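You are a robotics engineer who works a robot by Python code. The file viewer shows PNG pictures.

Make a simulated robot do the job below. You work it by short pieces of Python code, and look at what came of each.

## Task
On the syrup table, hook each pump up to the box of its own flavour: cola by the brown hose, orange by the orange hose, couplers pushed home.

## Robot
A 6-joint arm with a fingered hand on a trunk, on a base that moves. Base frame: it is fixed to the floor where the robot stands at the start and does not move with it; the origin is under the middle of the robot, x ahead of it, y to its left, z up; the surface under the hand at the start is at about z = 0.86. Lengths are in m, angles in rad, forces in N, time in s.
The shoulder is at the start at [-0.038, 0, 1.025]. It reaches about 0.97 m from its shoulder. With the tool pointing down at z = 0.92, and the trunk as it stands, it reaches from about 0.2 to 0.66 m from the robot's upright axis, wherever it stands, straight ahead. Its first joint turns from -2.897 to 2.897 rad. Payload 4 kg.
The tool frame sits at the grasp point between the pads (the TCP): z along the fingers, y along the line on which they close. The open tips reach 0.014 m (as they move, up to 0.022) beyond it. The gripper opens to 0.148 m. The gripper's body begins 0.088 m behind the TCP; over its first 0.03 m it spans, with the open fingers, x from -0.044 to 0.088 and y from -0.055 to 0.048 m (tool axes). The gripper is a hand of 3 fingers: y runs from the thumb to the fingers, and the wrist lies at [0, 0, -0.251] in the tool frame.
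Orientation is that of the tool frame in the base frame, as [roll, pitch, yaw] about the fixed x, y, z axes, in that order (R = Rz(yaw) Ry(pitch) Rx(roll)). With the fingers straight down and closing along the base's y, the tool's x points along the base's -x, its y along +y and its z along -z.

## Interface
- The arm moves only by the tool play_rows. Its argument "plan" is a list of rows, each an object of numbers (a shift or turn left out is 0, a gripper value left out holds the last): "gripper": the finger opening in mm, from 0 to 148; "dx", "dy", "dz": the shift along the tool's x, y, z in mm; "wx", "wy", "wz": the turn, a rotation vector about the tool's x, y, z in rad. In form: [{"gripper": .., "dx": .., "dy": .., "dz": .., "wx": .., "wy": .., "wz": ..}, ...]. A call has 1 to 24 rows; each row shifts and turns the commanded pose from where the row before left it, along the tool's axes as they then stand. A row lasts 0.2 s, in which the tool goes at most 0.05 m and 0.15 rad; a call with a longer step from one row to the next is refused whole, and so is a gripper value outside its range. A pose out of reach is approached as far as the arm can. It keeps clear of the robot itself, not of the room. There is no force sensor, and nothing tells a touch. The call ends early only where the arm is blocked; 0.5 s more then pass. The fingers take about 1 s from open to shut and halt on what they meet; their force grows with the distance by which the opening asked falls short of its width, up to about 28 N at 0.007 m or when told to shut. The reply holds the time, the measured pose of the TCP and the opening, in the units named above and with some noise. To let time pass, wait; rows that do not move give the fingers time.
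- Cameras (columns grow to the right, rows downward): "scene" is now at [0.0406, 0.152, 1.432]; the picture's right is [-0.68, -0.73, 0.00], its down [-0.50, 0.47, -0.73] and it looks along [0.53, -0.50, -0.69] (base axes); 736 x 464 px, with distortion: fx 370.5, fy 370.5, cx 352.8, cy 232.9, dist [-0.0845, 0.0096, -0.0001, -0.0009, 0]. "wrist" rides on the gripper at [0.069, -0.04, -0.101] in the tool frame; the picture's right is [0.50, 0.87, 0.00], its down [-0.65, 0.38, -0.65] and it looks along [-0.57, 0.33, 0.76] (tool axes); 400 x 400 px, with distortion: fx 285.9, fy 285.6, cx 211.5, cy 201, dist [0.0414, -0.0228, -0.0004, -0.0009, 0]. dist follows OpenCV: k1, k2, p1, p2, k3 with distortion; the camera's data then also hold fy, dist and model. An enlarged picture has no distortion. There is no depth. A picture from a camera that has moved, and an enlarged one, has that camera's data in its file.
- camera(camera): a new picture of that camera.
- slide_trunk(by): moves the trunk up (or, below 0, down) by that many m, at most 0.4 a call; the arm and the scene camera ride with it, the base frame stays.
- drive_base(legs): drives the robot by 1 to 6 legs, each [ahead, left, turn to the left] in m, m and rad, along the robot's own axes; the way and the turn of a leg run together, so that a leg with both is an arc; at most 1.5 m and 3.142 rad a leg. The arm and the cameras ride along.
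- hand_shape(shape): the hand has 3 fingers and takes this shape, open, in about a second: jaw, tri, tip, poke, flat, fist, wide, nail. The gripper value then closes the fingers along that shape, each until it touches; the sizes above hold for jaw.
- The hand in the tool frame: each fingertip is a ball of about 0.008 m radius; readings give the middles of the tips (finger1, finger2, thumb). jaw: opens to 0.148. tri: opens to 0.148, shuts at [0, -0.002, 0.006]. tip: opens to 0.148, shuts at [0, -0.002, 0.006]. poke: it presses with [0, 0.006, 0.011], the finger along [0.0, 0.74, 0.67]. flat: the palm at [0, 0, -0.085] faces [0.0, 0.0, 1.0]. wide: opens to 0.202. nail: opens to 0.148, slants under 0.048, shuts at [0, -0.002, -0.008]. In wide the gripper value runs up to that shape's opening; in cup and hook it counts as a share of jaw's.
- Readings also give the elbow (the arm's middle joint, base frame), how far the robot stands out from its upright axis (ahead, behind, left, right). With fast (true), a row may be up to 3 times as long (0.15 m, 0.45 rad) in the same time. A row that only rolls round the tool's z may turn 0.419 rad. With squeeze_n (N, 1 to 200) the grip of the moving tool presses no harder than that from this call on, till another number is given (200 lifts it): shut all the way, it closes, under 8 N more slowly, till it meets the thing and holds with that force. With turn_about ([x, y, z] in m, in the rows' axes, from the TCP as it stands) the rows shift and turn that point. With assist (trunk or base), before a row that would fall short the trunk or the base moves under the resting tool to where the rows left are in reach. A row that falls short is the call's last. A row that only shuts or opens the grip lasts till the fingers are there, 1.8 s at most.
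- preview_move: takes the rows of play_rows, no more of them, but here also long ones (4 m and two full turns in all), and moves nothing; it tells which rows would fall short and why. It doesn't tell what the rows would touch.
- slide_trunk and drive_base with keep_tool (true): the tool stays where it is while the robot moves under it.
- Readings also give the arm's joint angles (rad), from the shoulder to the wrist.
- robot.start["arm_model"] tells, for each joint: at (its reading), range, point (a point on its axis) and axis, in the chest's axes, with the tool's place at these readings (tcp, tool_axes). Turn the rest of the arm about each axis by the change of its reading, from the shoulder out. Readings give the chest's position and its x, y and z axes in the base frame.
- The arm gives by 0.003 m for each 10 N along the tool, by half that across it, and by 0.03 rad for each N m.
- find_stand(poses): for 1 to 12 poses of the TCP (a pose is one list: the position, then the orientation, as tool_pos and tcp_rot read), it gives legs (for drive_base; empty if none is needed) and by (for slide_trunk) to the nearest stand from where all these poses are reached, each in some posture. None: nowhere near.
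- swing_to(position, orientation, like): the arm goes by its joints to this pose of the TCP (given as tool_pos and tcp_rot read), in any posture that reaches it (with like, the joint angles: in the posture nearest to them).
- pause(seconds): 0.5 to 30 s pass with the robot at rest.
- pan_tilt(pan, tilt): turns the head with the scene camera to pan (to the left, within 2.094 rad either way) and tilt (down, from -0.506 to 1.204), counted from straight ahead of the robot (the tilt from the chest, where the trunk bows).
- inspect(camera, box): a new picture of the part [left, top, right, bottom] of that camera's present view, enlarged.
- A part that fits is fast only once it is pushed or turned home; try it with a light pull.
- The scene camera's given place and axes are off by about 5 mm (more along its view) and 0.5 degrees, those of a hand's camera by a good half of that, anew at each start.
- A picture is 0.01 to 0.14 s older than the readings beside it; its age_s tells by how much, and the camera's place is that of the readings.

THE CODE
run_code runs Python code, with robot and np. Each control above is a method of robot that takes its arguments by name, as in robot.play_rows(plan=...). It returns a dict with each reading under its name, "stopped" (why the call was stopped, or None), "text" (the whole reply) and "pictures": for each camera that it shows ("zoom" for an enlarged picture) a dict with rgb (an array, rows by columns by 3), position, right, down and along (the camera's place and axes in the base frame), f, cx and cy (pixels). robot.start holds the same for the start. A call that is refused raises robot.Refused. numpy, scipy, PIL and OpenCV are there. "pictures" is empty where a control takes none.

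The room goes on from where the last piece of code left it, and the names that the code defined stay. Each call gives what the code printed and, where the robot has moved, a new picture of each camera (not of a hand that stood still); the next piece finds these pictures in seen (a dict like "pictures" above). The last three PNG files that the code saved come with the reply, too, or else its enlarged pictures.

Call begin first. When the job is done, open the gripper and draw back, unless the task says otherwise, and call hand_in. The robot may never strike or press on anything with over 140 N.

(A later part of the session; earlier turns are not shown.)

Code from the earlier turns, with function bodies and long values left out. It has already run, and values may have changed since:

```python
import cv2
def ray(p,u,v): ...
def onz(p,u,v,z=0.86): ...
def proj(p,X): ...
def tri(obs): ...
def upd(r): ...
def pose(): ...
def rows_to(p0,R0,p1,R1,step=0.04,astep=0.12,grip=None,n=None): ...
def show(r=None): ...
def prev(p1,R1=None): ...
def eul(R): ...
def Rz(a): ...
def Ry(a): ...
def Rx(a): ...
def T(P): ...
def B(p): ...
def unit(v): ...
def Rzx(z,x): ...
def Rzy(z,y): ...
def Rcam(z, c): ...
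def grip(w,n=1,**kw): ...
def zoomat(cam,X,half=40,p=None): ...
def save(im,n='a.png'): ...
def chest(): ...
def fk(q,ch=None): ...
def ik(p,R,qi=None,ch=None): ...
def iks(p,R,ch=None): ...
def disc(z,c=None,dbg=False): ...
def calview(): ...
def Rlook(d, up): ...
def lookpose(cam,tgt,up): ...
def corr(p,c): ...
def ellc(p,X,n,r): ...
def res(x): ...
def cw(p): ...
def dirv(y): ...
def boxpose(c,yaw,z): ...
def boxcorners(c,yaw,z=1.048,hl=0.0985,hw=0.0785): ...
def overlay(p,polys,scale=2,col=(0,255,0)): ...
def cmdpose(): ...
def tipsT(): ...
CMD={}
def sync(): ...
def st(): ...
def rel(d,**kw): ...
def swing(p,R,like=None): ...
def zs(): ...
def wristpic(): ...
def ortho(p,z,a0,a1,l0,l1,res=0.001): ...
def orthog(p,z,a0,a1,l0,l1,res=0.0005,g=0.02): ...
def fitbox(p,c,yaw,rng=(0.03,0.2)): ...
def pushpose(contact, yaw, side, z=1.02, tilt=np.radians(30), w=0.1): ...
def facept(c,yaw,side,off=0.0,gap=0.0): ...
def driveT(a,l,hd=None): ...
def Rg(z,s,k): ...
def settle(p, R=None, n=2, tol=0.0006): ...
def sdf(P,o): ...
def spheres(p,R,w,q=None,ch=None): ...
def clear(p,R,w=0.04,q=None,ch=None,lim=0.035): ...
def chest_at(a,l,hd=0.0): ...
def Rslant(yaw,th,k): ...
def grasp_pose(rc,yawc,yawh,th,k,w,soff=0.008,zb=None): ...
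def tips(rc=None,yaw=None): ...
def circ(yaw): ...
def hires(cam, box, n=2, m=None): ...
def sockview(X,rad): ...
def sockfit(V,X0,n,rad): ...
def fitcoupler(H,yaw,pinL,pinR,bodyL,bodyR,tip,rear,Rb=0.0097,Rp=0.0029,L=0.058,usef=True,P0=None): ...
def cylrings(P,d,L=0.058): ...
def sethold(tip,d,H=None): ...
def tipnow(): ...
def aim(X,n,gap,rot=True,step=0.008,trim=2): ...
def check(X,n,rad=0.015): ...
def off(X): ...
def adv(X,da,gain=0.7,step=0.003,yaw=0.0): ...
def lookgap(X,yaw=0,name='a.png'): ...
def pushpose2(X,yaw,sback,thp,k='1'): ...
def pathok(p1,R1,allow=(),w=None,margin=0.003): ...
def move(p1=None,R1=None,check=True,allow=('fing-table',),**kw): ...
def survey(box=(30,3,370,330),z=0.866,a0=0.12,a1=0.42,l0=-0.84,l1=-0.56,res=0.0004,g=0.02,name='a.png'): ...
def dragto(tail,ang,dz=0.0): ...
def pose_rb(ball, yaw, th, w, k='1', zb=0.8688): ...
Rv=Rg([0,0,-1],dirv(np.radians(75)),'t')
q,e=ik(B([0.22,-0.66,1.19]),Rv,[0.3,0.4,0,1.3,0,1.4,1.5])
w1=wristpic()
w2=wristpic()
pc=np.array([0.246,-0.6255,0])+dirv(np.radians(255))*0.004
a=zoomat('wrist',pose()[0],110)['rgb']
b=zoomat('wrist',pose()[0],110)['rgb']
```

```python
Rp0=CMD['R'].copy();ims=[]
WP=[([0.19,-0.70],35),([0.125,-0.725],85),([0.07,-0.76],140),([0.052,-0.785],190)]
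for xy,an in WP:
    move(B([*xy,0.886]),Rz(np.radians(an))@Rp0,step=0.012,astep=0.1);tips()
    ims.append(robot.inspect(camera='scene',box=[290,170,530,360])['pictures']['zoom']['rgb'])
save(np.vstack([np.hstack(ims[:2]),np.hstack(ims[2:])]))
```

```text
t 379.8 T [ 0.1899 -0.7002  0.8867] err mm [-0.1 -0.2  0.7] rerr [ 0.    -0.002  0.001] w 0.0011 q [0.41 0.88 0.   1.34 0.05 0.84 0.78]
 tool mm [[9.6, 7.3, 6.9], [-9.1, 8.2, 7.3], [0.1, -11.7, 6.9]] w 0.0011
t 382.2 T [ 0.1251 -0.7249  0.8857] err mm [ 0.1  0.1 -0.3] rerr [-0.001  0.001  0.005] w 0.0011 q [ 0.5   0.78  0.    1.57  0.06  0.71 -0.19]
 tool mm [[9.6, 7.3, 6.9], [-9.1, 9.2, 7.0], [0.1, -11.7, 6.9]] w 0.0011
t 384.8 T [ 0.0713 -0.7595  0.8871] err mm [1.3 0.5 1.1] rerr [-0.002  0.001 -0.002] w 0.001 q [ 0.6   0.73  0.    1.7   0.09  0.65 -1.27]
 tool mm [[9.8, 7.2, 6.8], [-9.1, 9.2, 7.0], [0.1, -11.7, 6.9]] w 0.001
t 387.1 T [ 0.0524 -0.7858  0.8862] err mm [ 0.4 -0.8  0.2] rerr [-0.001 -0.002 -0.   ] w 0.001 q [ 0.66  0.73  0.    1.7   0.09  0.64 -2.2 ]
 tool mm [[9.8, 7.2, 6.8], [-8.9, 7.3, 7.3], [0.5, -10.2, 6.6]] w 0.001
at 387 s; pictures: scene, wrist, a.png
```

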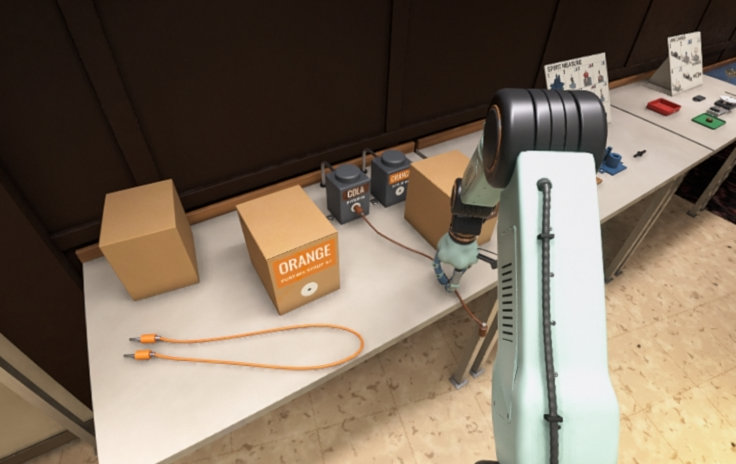

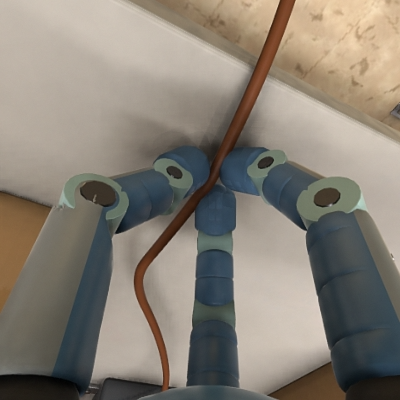

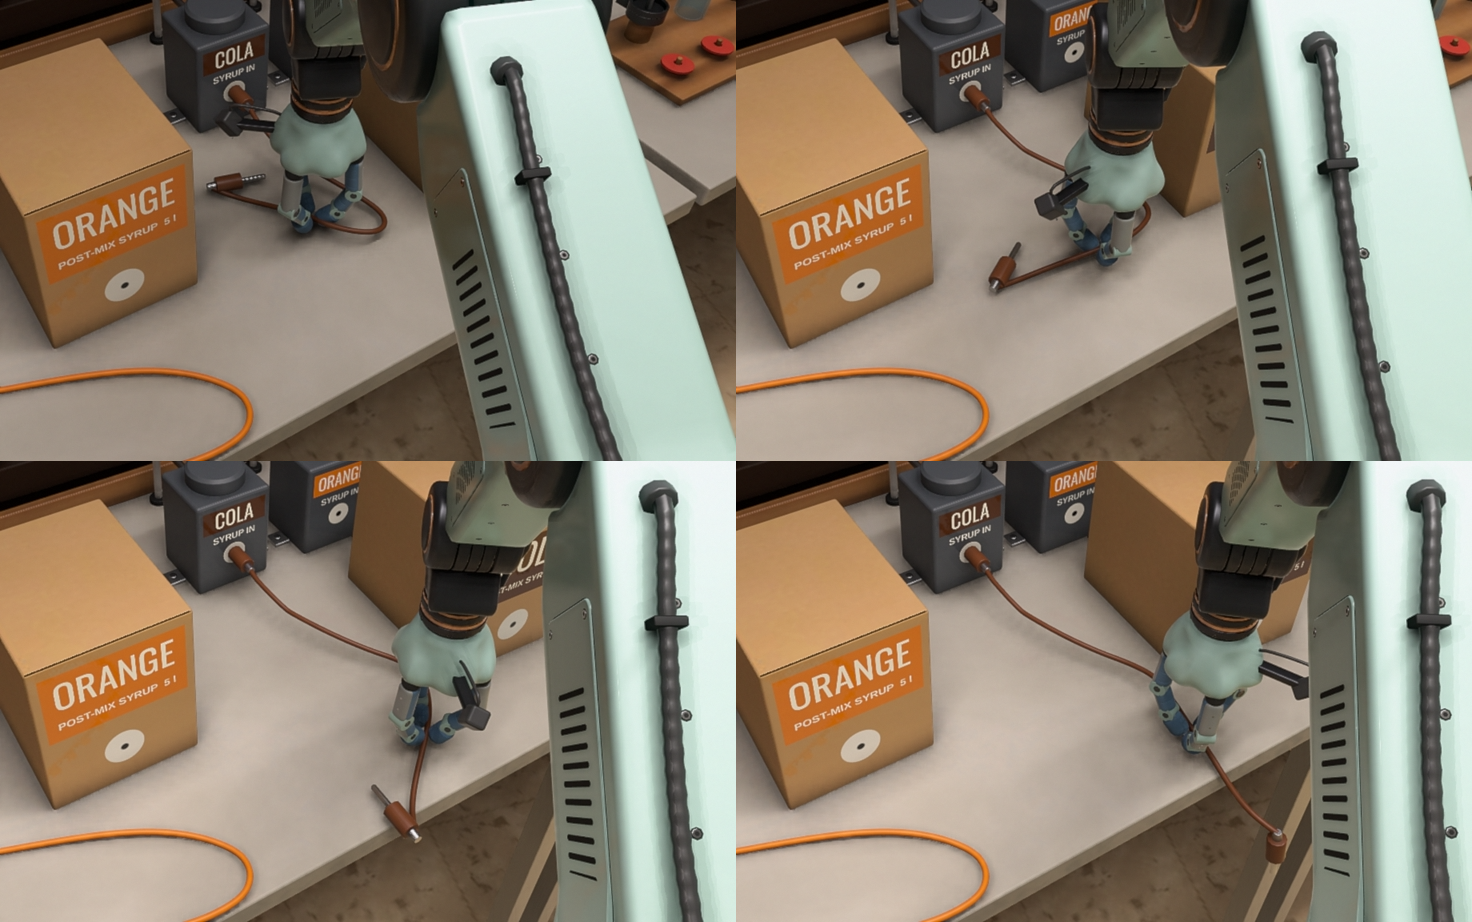

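```python
ims=[]
def snap(box=[290,150,530,340]): ims.append(robot.inspect(camera='scene',box=box)['pictures']['zoom']['rgb'])
def sheet(name='a.png',cols=2):
    L=list(ims)
    while len(L)%cols: L.append(L[0]*0)
    save(np.vstack([np.hstack(L[i:i+cols]) for i in range(0,len(L),cols)]),name)
move(B([0.06,-0.775,0.975]),Rz(np.radians(185))@Rp0,step=0.015,astep=0.1)
move(B([0.10,-0.735,0.975]),Rz(np.radians(110))@Rp0,step=0.015,astep=0.1);snap()
move(B([0.205,-0.72,0.975]),Rz(np.radians(20))@Rp0,step=0.012,astep=0.1);tips();snap()
upd(robot.pause(seconds=1.5));snap()
sheet()
```

```text
t 390.5 T [ 0.0599 -0.7745  0.9757] err mm [-0.1  0.5  0.7] rerr [-0.001 -0.001 -0.001] w 0.0006 q [ 0.65  0.57  0.    1.68  0.08  0.82 -2.08]
t 393.8 T [ 0.1002 -0.7353  0.9768] err mm [ 0.2 -0.3  1.8] rerr [-0.003 -0.002  0.006] w 0.0005 q [ 0.54  0.59  0.    1.63  0.06  0.84 -0.66]
t 397.6 T [ 0.205  -0.7192  0.9743] err mm [-0.   0.8 -0.7] rerr [ 0.002 -0.002  0.008] w 0.0004 q [0.44 0.8  0.   1.21 0.05 1.05 1.03]
 tool mm [[8.7, 6.1, 7.4], [-9.5, 8.3, 7.4], [0.5, -10.2, 6.6]] w 0.0004
at 399 s; pictures: scene, wrist, a.png
```

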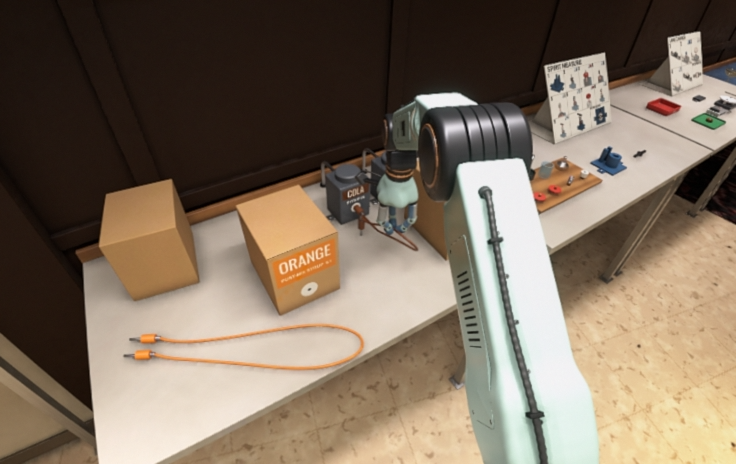

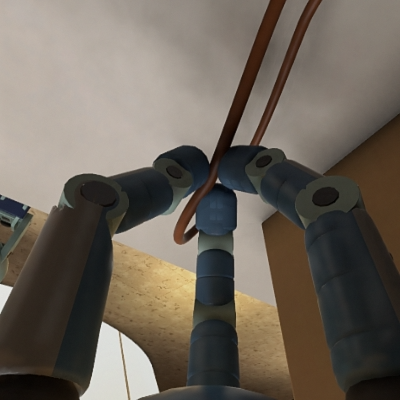

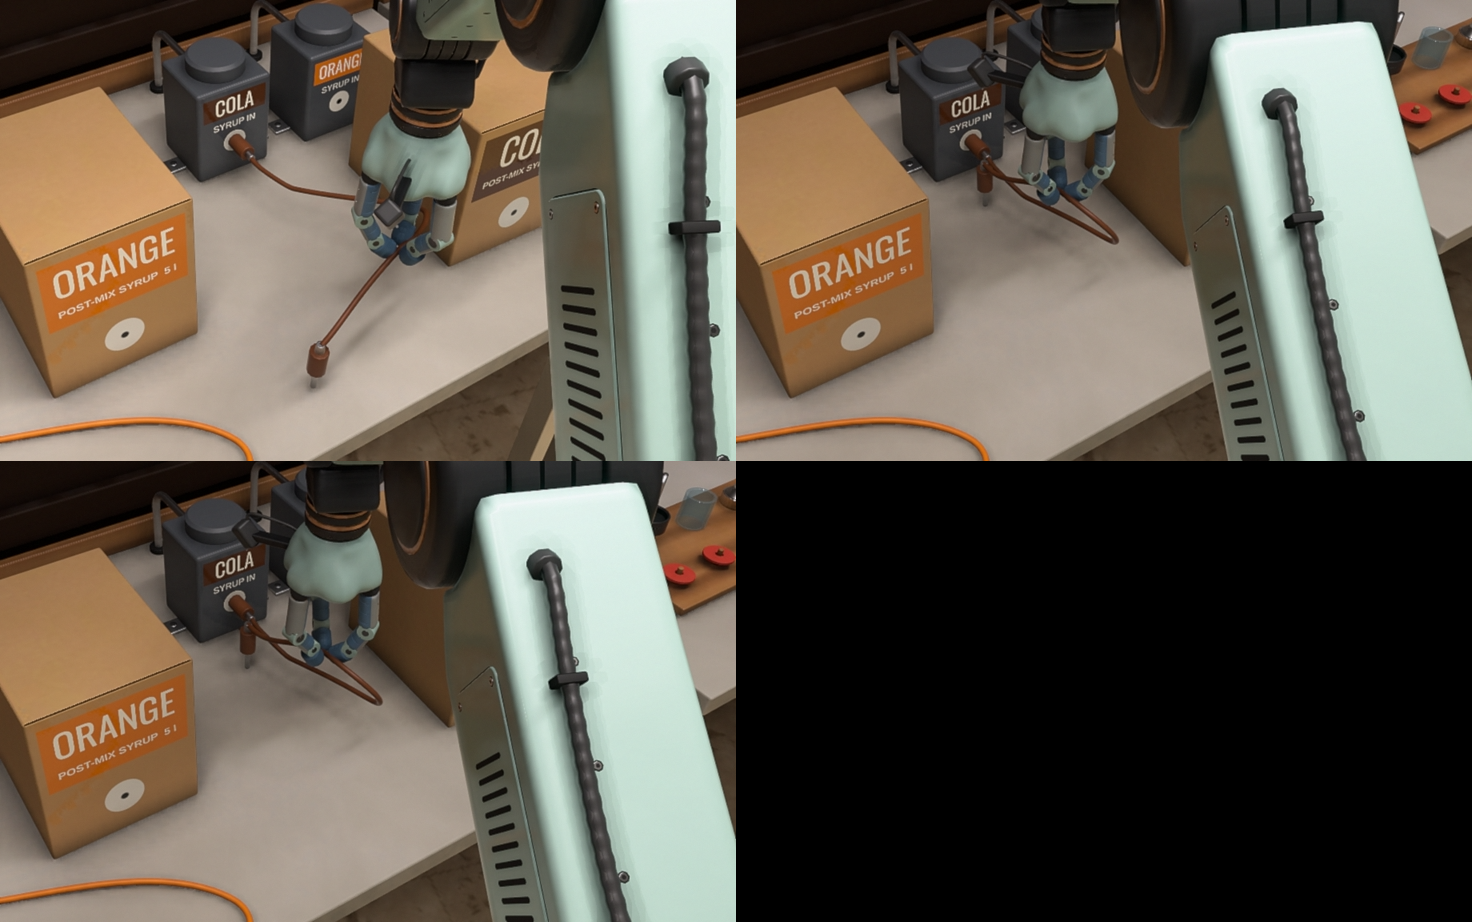

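```python
ims=[]
move(B([0.185,-0.725,0.945]),step=0.008);snap()
move(B([0.15,-0.73,0.90]),step=0.008);snap()
move(B([0.145,-0.735,0.878]),step=0.008);snap()
grip(30);upd(robot.pause(seconds=1));snap()
rel([0,0,0.06],step=0.012);snap()
move(B([0.12,-0.72,1.06]),step=0.03);snap()
sheet()
```

```text
t 400.6 T [ 0.1847 -0.7237  0.9452] err mm [-0.3  1.3  0.2] rerr [ 0.004 -0.004  0.001] w 0.0004 q [0.46 0.8  0.   1.31 0.05 0.95 1.  ]
t 402.5 T [ 0.1504 -0.73    0.9008] err mm [ 0.4 -0.   0.8] rerr [ 0.004 -0.002  0.001] w 0.0004 q [0.49 0.8  0.   1.46 0.06 0.8  0.96]
t 403.5 T [ 0.1457 -0.7345  0.8794] err mm [0.7 0.5 1.4] rerr [ 0.004 -0.002  0.001] w 0.0004 q [0.5  0.84 0.   1.47 0.07 0.76 0.95]
t 407.2 T [ 0.1454 -0.7342  0.9397] err mm [0.4 0.8 1.7] rerr [ 0.004 -0.004 -0.001] w 0.0299 q [0.5  0.73 0.   1.47 0.06 0.86 0.96]
t 408.8 T [ 0.1197 -0.721   1.0609] err mm [-0.3 -1.   0.9] rerr [ 0.004 -0.004 -0.001] w 0.0303 q [0.51 0.5  0.   1.51 0.06 1.05 0.96]
at 409 s; pictures: scene, wrist, a.png
```

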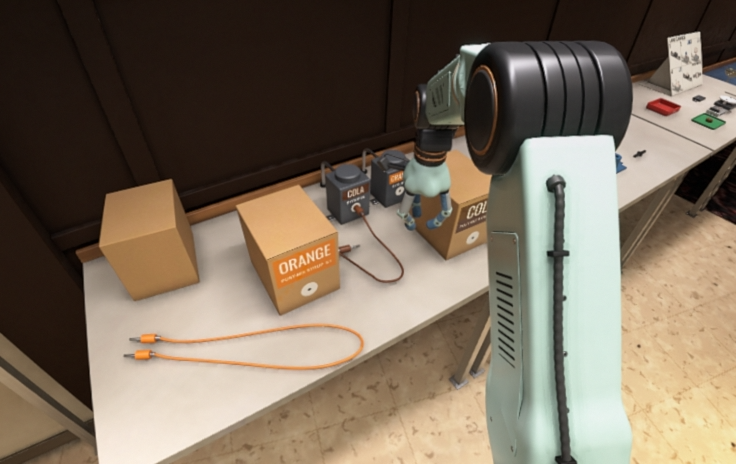

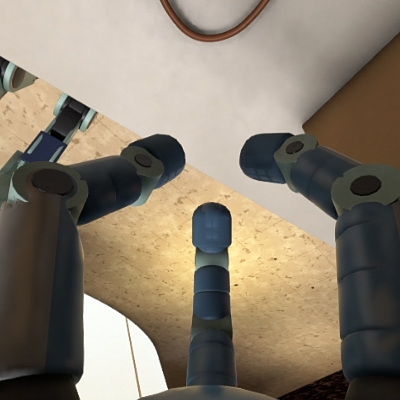

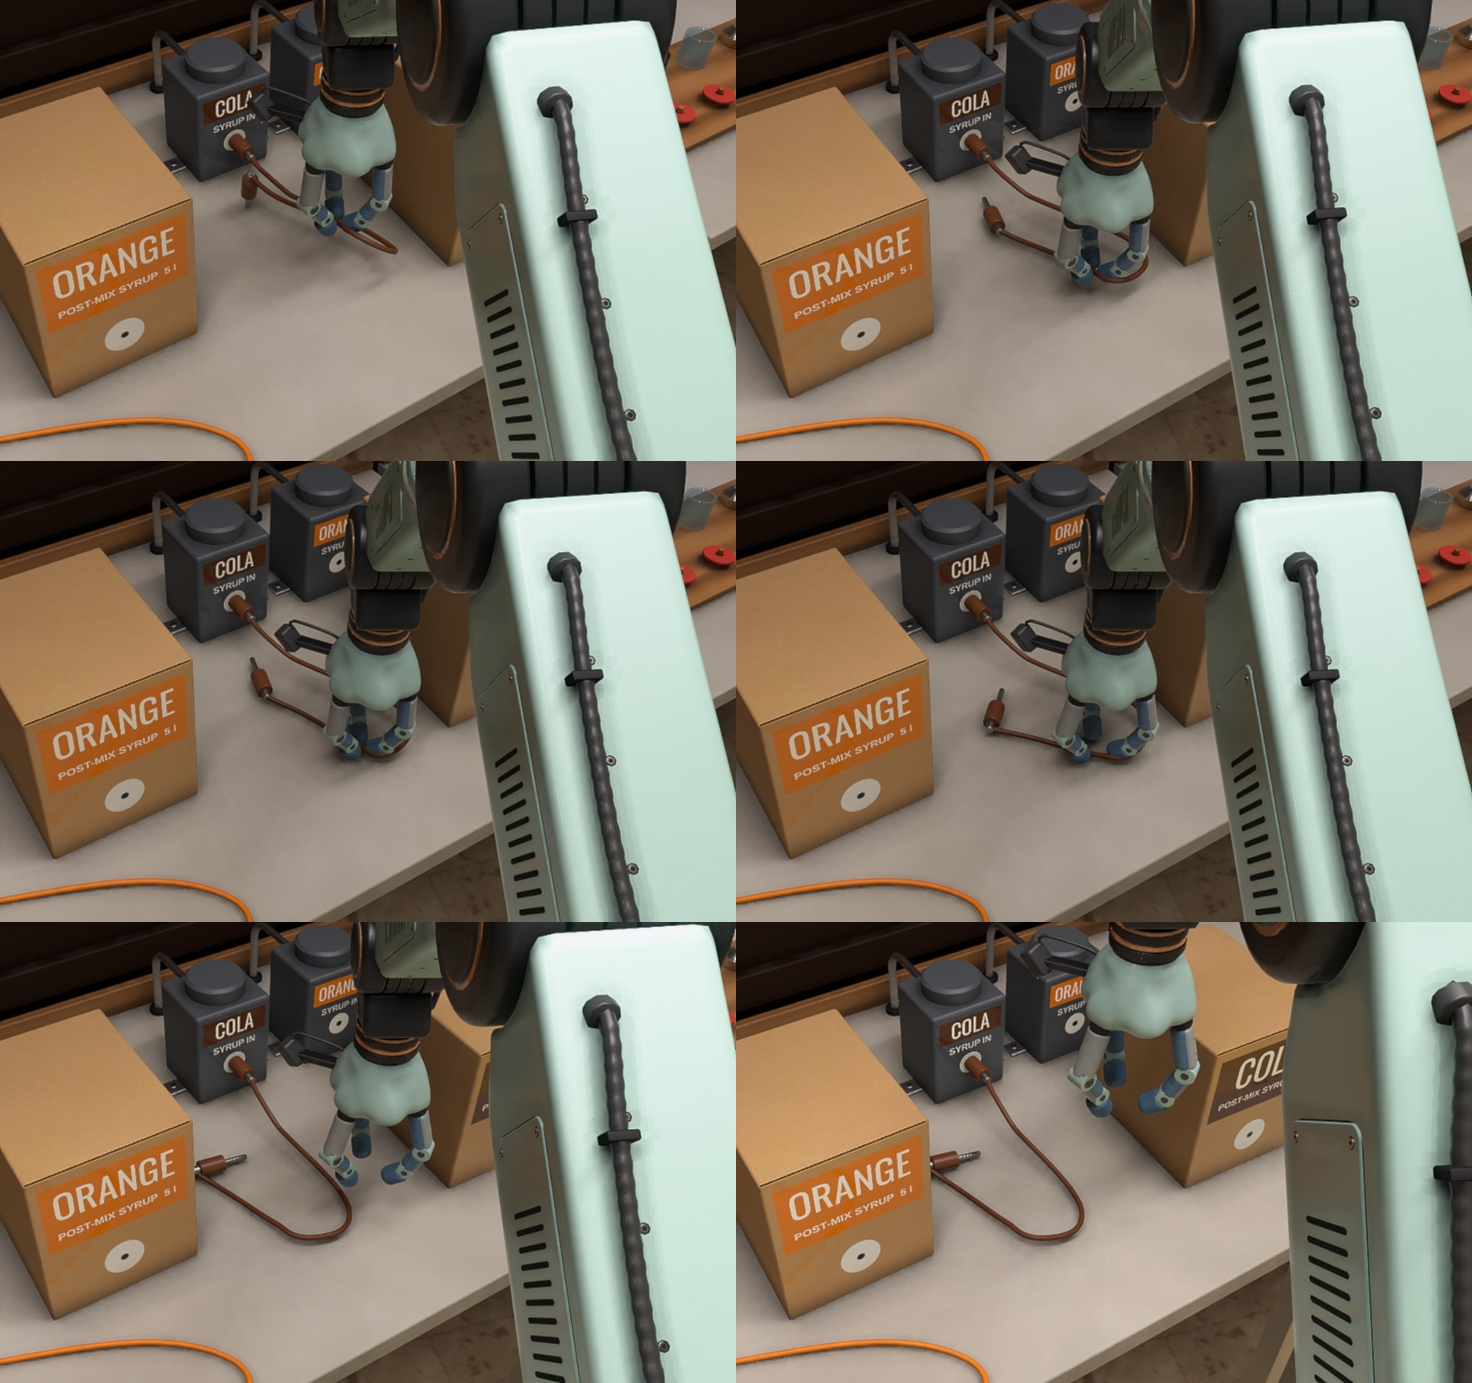

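```python
Rv=Rg([0,0,-1],dirv(np.radians(250)),'t')
move(B([0.13,-0.70,1.08]),Rg([0,0,-1],dirv(np.radians(170)),'t'),grip=100)
move(B([0.17,-0.67,1.06]),Rv,grip=120)
w1=survey(z=0.869,l0=-0.80,l1=-0.54)
```

```text
t 411.5 T [ 0.1299 -0.6992  1.0804] err mm [-0.1  0.8  0.4] rerr [ 0.003 -0.002  0.008] w 0.1002 q [ 0.47  0.48  0.    1.49  0.05  1.1  -0.31]
t 414.3 T [ 0.1701 -0.6696  1.0599] err mm [ 0.1  0.4 -0.1] rerr [-0.    -0.003  0.003] w 0.119 q [ 0.39  0.56  0.    1.4   0.04  1.09 -1.62]
at 414 s; pictures: scene, wrist, a.png
```

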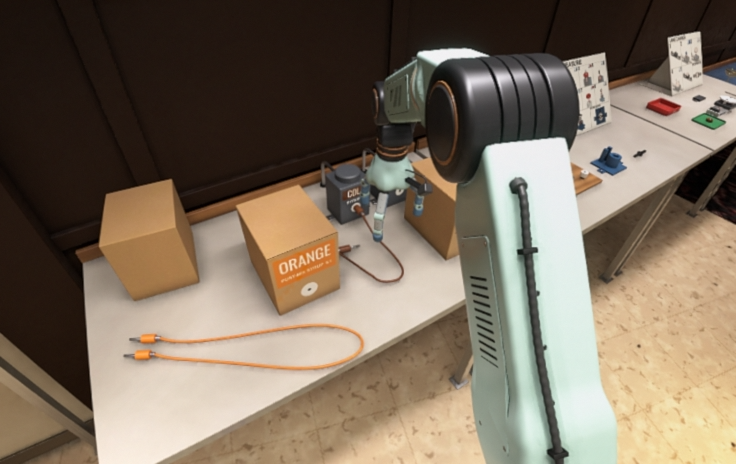

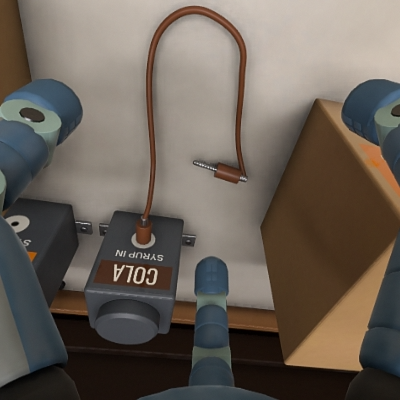

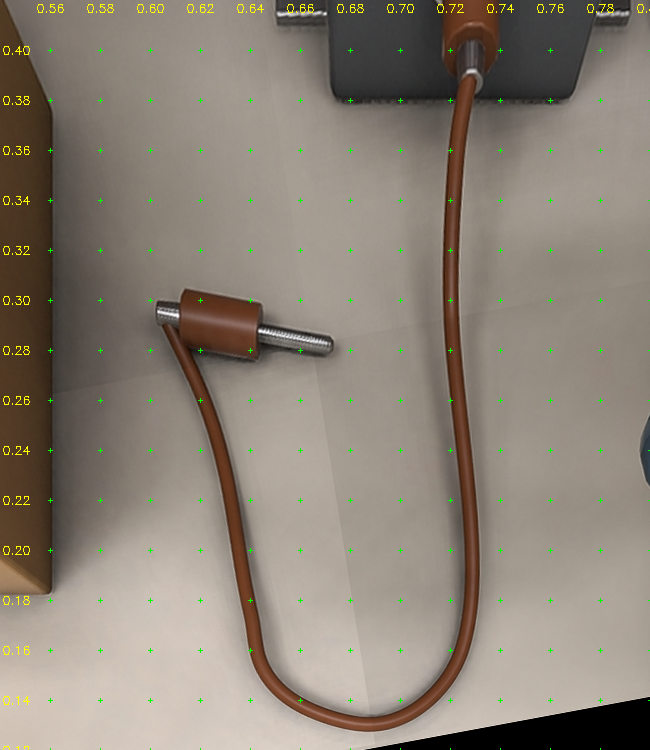

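```python
def pose_mid(m,yaw,th,w,k='t',zb=0.8688): return grasp_pose(np.array(m),yaw,yaw,th,k,w,soff=0,zb=zb)
yw=np.radians(20);t50=np.radians(50)
p,R=pose_mid([0.22,-0.66],yw,t50,0.034,zb=1.17);q,e=ik(p,R,[0.43,0.25,0,1.65,-1.8,-0.7,-1.6]);print(q,e)
for m,zb in (([0.25,-0.628],0.95),([0.25,-0.628],0.869),([0.315,-0.610],0.869)):
    p2,R2=pose_mid(m,yw,t50,0.034,zb=zb);q2,e=ik(p2,R2,[0.43,0.8,0,1.65,-1.2,-0.7,-2.4]);print(np.round(q2,2),e,clear(p2,R2,0.034,q2))
move(B([0.17,-0.67,1.19]),grip=34)
swing(p,R,like=q)
move(*pose_mid([0.24,-0.635],yw,t50,0.034,zb=0.93),step=0.025)
move(*pose_mid([0.25,-0.628],yw,t50,0.034,zb=0.885),step=0.012)
w=wristpic();save(orthog(w,0.868,0.20,0.36,-0.70,-0.54,0.0003,0.02),'a.png');print(tipsT())
```

```text
[ 0.5954  0.3098  0.      1.7271 -1.9892 -0.7877 -1.6838] 1.3038034536359897e-14
[ 0.49  0.69  0.    1.82 -1.37 -0.65 -2.39] 2.2726969281981479e-10 ['fing-orange 33']
[ 0.48  0.87  0.    1.77 -1.2  -0.68 -2.6 ] 6.093311996781608e-14 ['fing-orange 33', 'fing-table -0']
[ 0.4   0.94  0.    1.56 -1.29 -0.59 -2.41] 2.4259003015287168e-09 ['fing-orange 15', 'fing-table -0', 'body-orange 30']
t 415.5 T [ 0.1703 -0.6688  1.1908] err mm [0.3 1.2 0.8] rerr [ 0.    -0.004  0.003] w 0.0567 q [ 0.39  0.48  0.    1.15  0.04  1.42 -1.61]
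t 419.0 T [ 0.2234 -0.6584  1.1818] err mm [ 0.2  0.4 -1.6] rerr [-0.005 -0.002 -0.001] w 0.0334 q [ 0.6   0.3   0.    1.73 -1.99 -0.78 -1.69]
t 421.4 T [ 0.2445 -0.6335  0.9434] err mm [ 1.2  0.3 -0. ] rerr [-0.005 -0.002 -0.001] w 0.0334 q [ 0.5   0.72  0.    1.84 -1.32 -0.66 -2.48]
t 422.6 T [ 0.2538 -0.6266  0.8992] err mm [0.5 0.3 0.8] rerr [-0.005 -0.002 -0.001] w 0.0334 q [ 0.48  0.83  0.    1.79 -1.22 -0.67 -2.58]
[[ 0.2581 -0.6471  0.8865]
 [ 0.2425 -0.607   0.8853]
 [ 0.2735 -0.6196  0.914 ]]
at 423 s; pictures: scene, wrist, a.png
```

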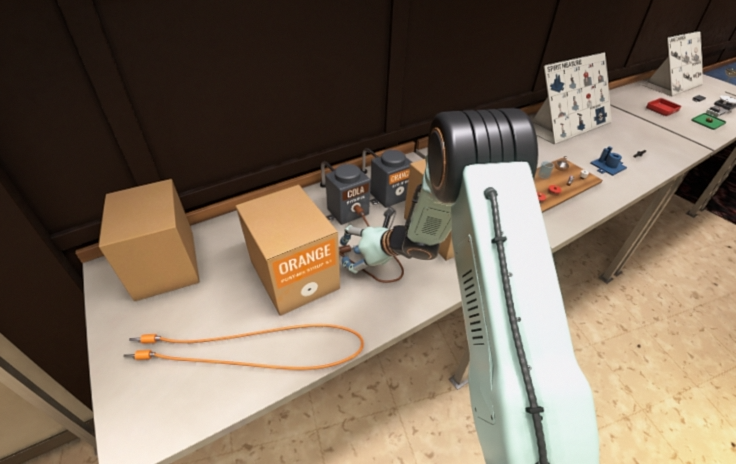

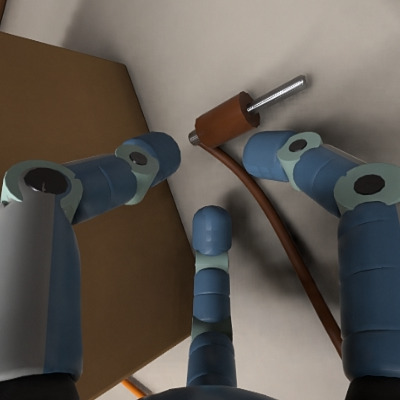

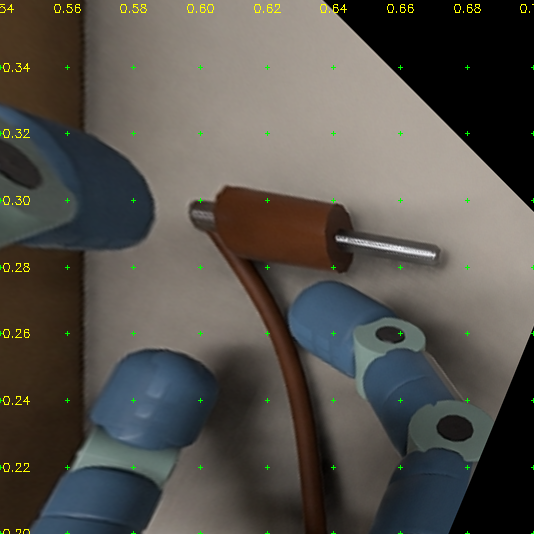

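```python
ims=[]
def osnap(z=0.870,c=(0.31,-0.62)): ims.append(orthog(wristpic(),z,c[0]-0.07,c[0]+0.07,c[1]-0.07,c[1]+0.07,0.0003,0.02))
move(*pose_mid([0.25,-0.628],yw,t50,0.034,zb=0.8695),step=0.006)
for m in ([0.275,-0.626],[0.29,-0.621],[0.30,-0.617]):
    move(*pose_mid(m,yw,t50,0.034,zb=0.8695),step=0.004);osnap()
sheet(cols=3);print(tipsT())
```

```text
t 423.4 T [ 0.2532 -0.6265  0.8845] err mm [0.  0.3 1.6] rerr [-0.005 -0.002 -0.001] w 0.0334 q [ 0.48  0.86  0.    1.78 -1.19 -0.68 -2.62]
t 425.1 T [ 0.2784 -0.6256  0.8835] err mm [ 0.2 -0.8  0.6] rerr [-0.005 -0.002 -0.001] w 0.0334 q [ 0.46  0.9   0.    1.7  -1.23 -0.65 -2.54]
t 426.2 T [ 0.2917 -0.6207  0.8838] err mm [-1.6 -0.9  0.9] rerr [-0.005 -0.002 -0.001] w 0.0334 q [ 0.44  0.91  0.    1.65 -1.25 -0.63 -2.5 ]
t 427.1 T [ 0.3024 -0.6153  0.8838] err mm [-0.8  0.5  0.9] rerr [-0.005 -0.002 -0.001] w 0.0336 q [ 0.42  0.92  0.    1.62 -1.26 -0.61 -2.47]
[[ 0.3068 -0.6358  0.8711]
 [ 0.2911 -0.5957  0.8699]
 [ 0.3221 -0.6083  0.8986]]
at 427 s; pictures: scene, wrist, a.png
```

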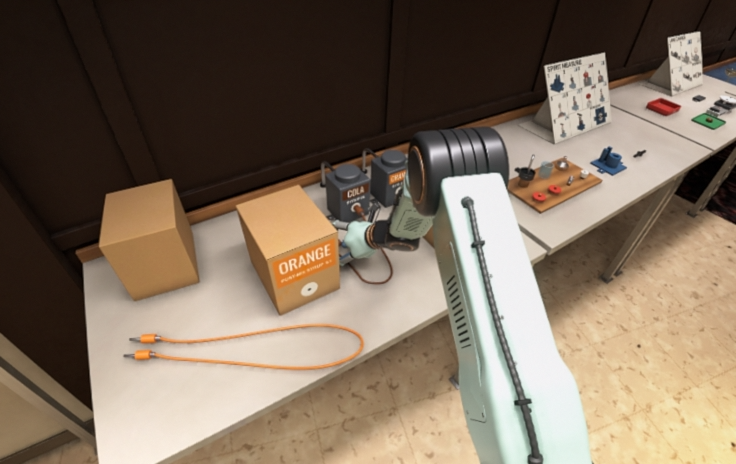

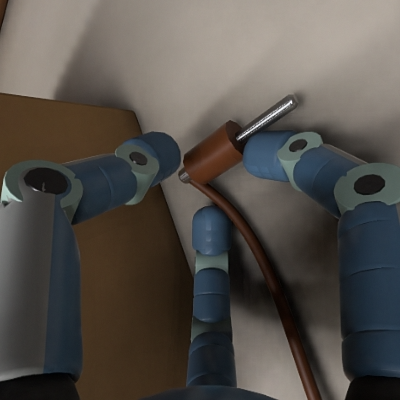

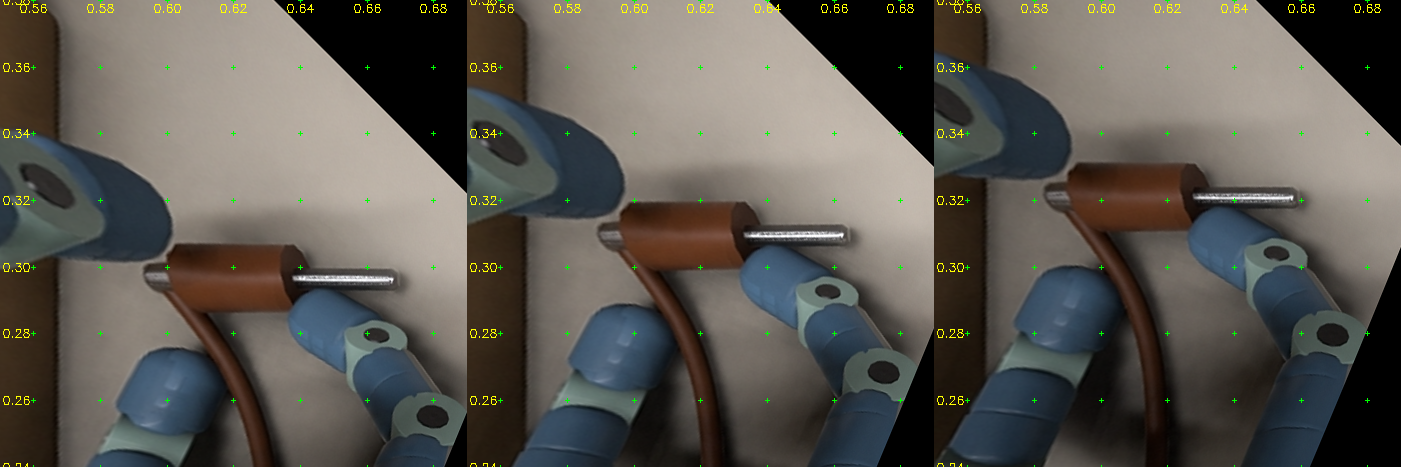

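```python
ims=[]
move(*pose_mid([0.285,-0.622],yw,t50,0.034,zb=0.874),step=0.005);osnap()
move(*pose_mid([0.265,-0.635],yw,t50,0.034,zb=0.90),step=0.008);osnap()
move(*pose_mid([0.25,-0.65],yw,t50,0.034,zb=0.92),step=0.008);osnap()
sheet(cols=3)
save(zoomat('scene',B([0.25,-0.66,0.88]),55)['rgb'],'c.png')
```

```text
t 428.4 T [ 0.2868 -0.6205  0.8873] err mm [-1.5  0.3 -0.1] rerr [-0.003 -0.002 -0.001] w 0.0336 q [ 0.44  0.9   0.    1.67 -1.24 -0.63 -2.51]
t 429.8 T [ 0.2663 -0.633   0.9136] err mm [-1.9  0.9  0.2] rerr [-0.004 -0.003 -0.001] w 0.0336 q [ 0.48  0.82  0.    1.74 -1.29 -0.65 -2.49]
t 431.0 T [ 0.2514 -0.6477  0.9335] err mm [-1.9  1.2  0.1] rerr [-0.004 -0.003 -0.001] w 0.0336 q [ 0.52  0.77  0.    1.78 -1.35 -0.67 -2.45]
at 431 s; pictures: scene, wrist, a.png, c.png
```

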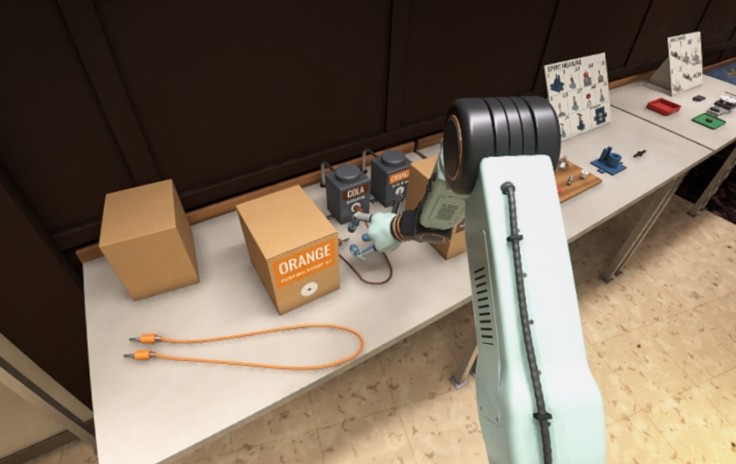

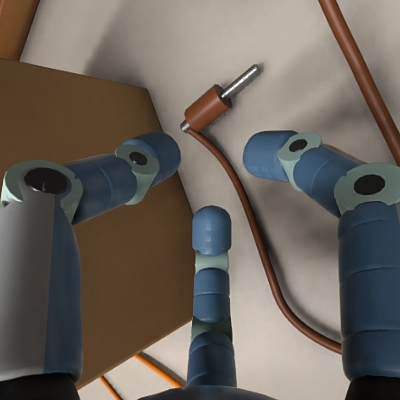

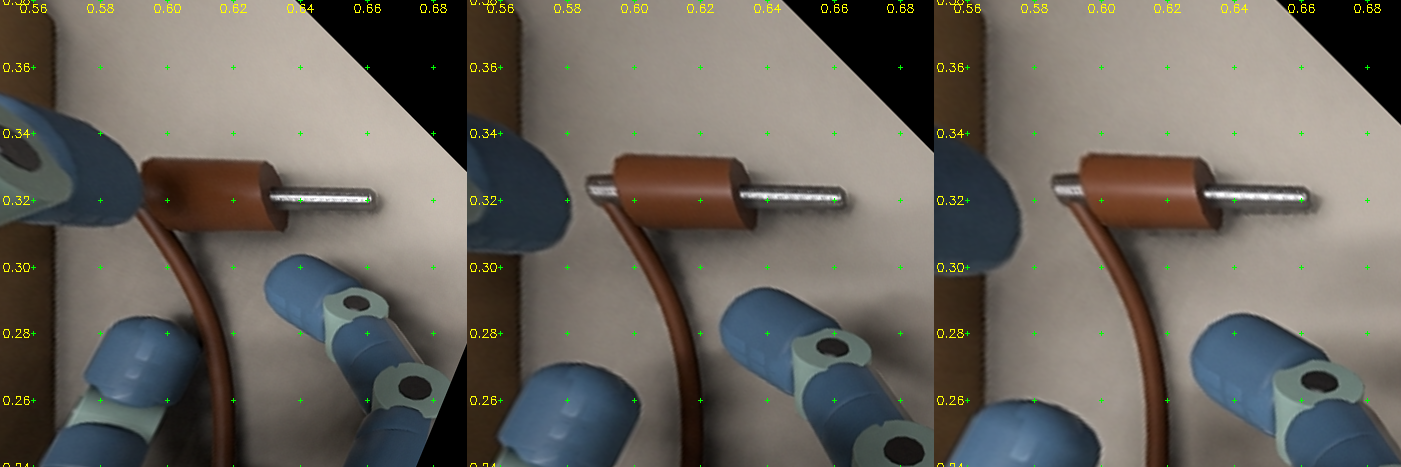

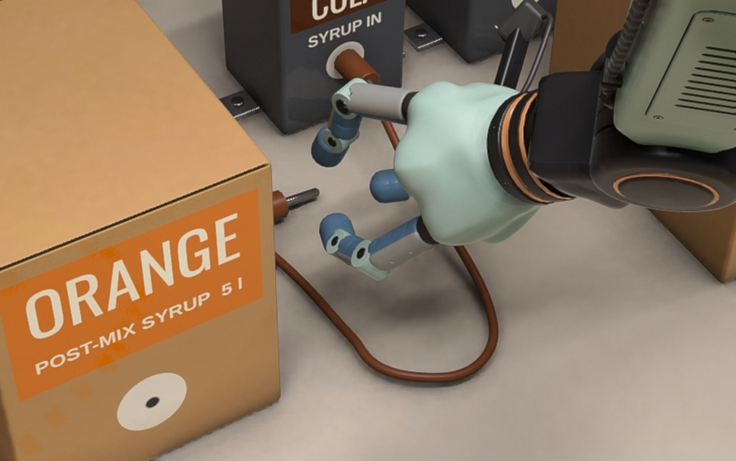

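```python
ims=[]
yw=np.radians(22);t48=np.radians(48);m=[0.285,-0.6115]
grip(24,squeeze_n=5)
move(*pose_mid(m,yw,t48,0.024,zb=0.89),step=0.01)
move(*pose_mid(m,yw,t48,0.024,zb=0.8635),step=0.005);print(tipsT());osnap()
grip(0,squeeze_n=5);upd(robot.pause(seconds=0.8));st();tips();osnap()
rel([0,-0.003,0.02],step=0.005);tips()
ims.append(cv2.resize(zoomat('wrist',pose()[0],110)['rgb'],ims[0].shape[1::-1]))
sheet(cols=3)
```

```text
t 433.8 T [ 0.2856 -0.6099  0.9008] err mm [-1.5  0.7 -0.6] rerr [0.    0.005 0.002] w 0.0235 q [ 0.43  0.86  0.    1.67 -1.37 -0.6  -2.39]
t 435.5 T [ 0.2851 -0.6104  0.8768] err mm [-2.   0.3  1.9] rerr [-0.     0.006 -0.001] w 0.0244 q [ 0.43  0.91  0.    1.65 -1.32 -0.61 -2.45]
[[ 0.2907 -0.6263  0.8675]
 [ 0.2776 -0.5941  0.8689]
 [ 0.3016 -0.6036  0.8877]]
t 437.8 T [ 0.2858 -0.6108  0.8778] err mm [-1.2 -0.1  2.9] rerr [-0.     0.006 -0.001] w 0.0001 q [ 0.43  0.91  0.    1.65 -1.32 -0.61 -2.45]
 tool mm [[8.1, 3.0, 8.1], [-8.5, 2.9, 8.4], [-0.1, -4.1, 8.0]] w 0.0001
t 439.3 T [ 0.2861 -0.6132  0.8957] err mm [-1.   0.4  0.8] rerr [-0.     0.006 -0.001] w 0.0001 q [ 0.43  0.87  0.    1.66 -1.37 -0.61 -2.4 ]
 tool mm [[8.4, 4.3, 7.8], [-7.8, 3.7, 7.8], [0.0, -3.2, 8.1]] w 0.0001
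at 439 s; pictures: scene, wrist, a.png
```

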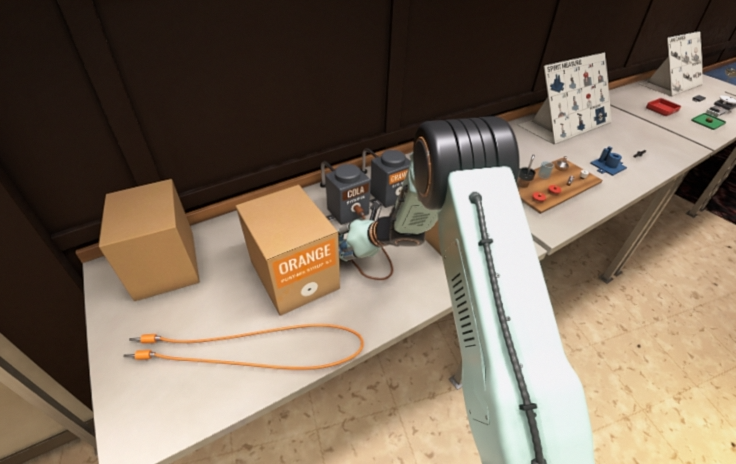

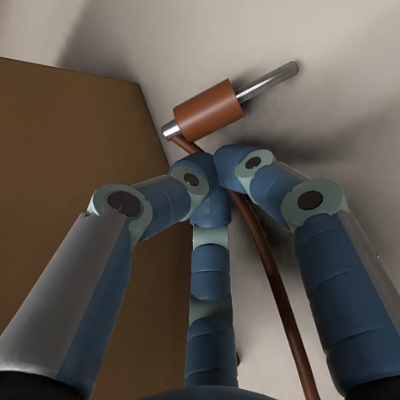

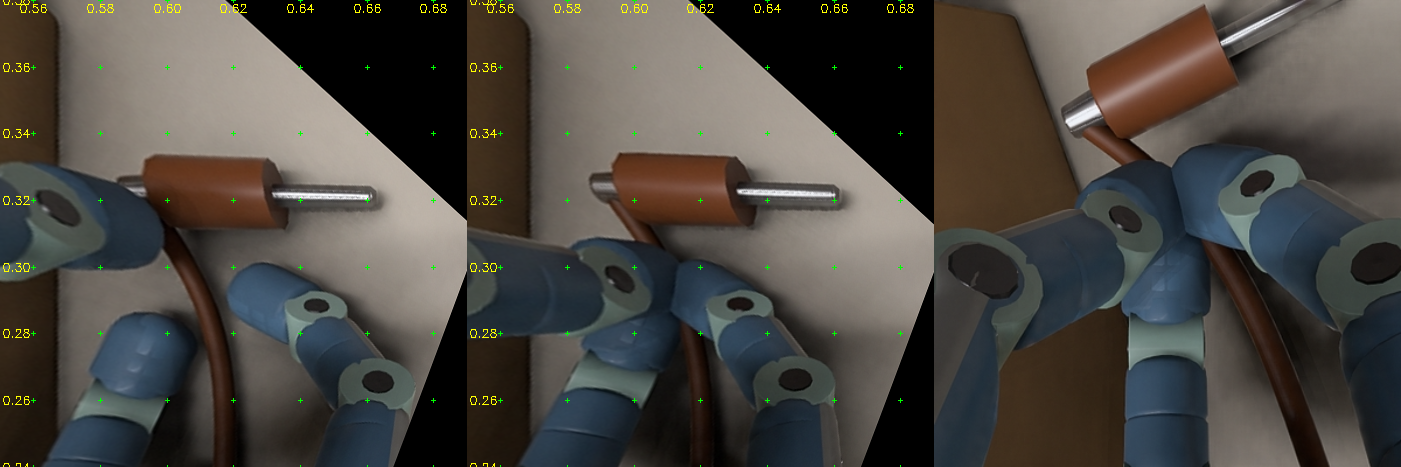

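```python
ims=[]
def wsnap(): ims.append(wristpic()['rgb'])
rel([0,-0.015,0.03],step=0.006);tips();wsnap()
rel([0.01,-0.025,0.03],step=0.006);tips();wsnap()
upd(robot.pause(seconds=1));wsnap()
sheet(cols=3)
save(zoomat('scene',B([0.28,-0.66,0.9]),55)['rgb'],'c.png')
```

```text
t 440.8 T [ 0.2854 -0.6284  0.9242] err mm [-1.7  0.3 -0.7] rerr [ 0.     0.008 -0.001] w 0.0001 q [ 0.46  0.82  0.    1.65 -1.48 -0.61 -2.29]
 tool mm [[8.4, 4.3, 7.8], [-7.8, 3.7, 7.8], [-0.1, -2.5, 7.8]] w 0.0001
t 442.5 T [ 0.2959 -0.6541  0.9556] err mm [-1.2 -0.4  0.7] rerr [-0.     0.006 -0.001] w 0.0001 q [ 0.49  0.8   0.    1.58 -1.64 -0.64 -2.12]
 tool mm [[8.4, 4.3, 7.8], [-7.8, 3.7, 7.8], [-0.1, -2.5, 7.8]] w 0.0001
at 444 s; pictures: scene, wrist, a.png, c.png
```

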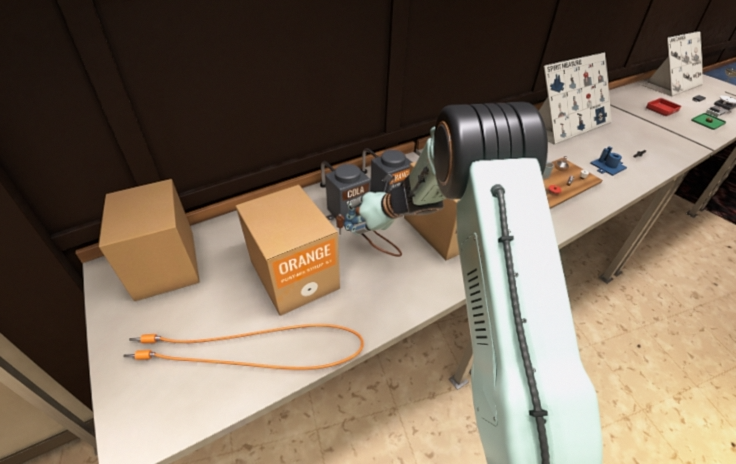

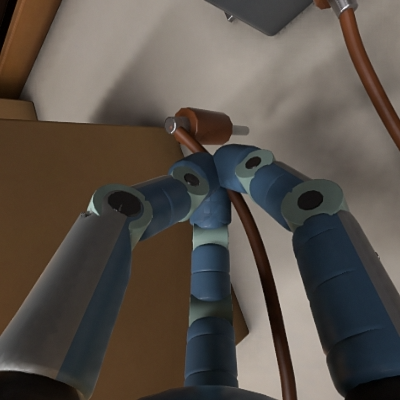

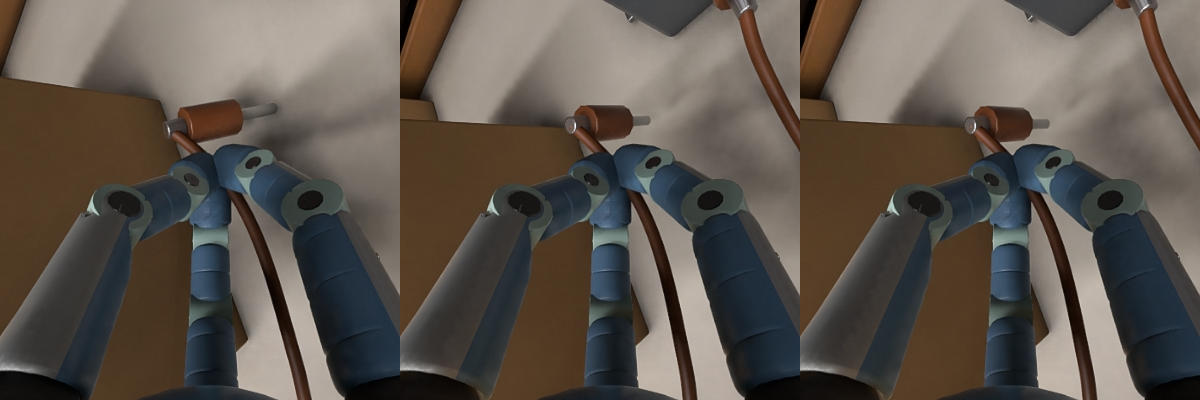

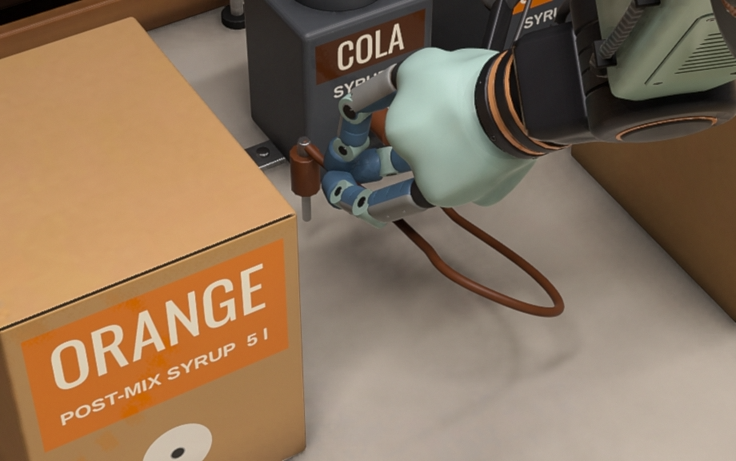

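```python
ims=[]
d15=dirv(np.radians(18))
S=np.array([0.347,-0.636,0.935])
move(B(S),step=0.008);wsnap()
for back,zz in ((0.02,0.918),(0.042,0.905),(0.06,0.89),(0.068,0.879)):
    move(B(np.r_[(S-back*d15)[:2],zz]),step=0.005,quiet=True)
    wsnap()
st();tips()
sheet(cols=3,name='b.png')
w=wristpic();save(orthog(w,0.870,0.24,0.42,-0.72,-0.54,0.0003,0.02),'a.png')
```

```text
t 448.6 T [ 0.3458 -0.6352  0.9356] err mm [-1.2  0.8  0.6] rerr [-0.001  0.007 -0.001] w 0.0001 q [ 0.43  0.91  0.    1.4  -1.7  -0.6  -2.  ]
t 454.2 T [ 0.2801 -0.6575  0.8792] err mm [-2.2 -0.5  0.2] rerr [ 0.     0.008 -0.001] w 0.0001 q [ 0.5   0.93  0.    1.59 -1.45 -0.65 -2.37]
 tool mm [[8.2, 3.2, 8.6], [-8.2, 2.8, 8.1], [-0.1, -2.5, 7.8]] w 0.0001
at 454 s; pictures: scene, wrist, b.png, a.png
```

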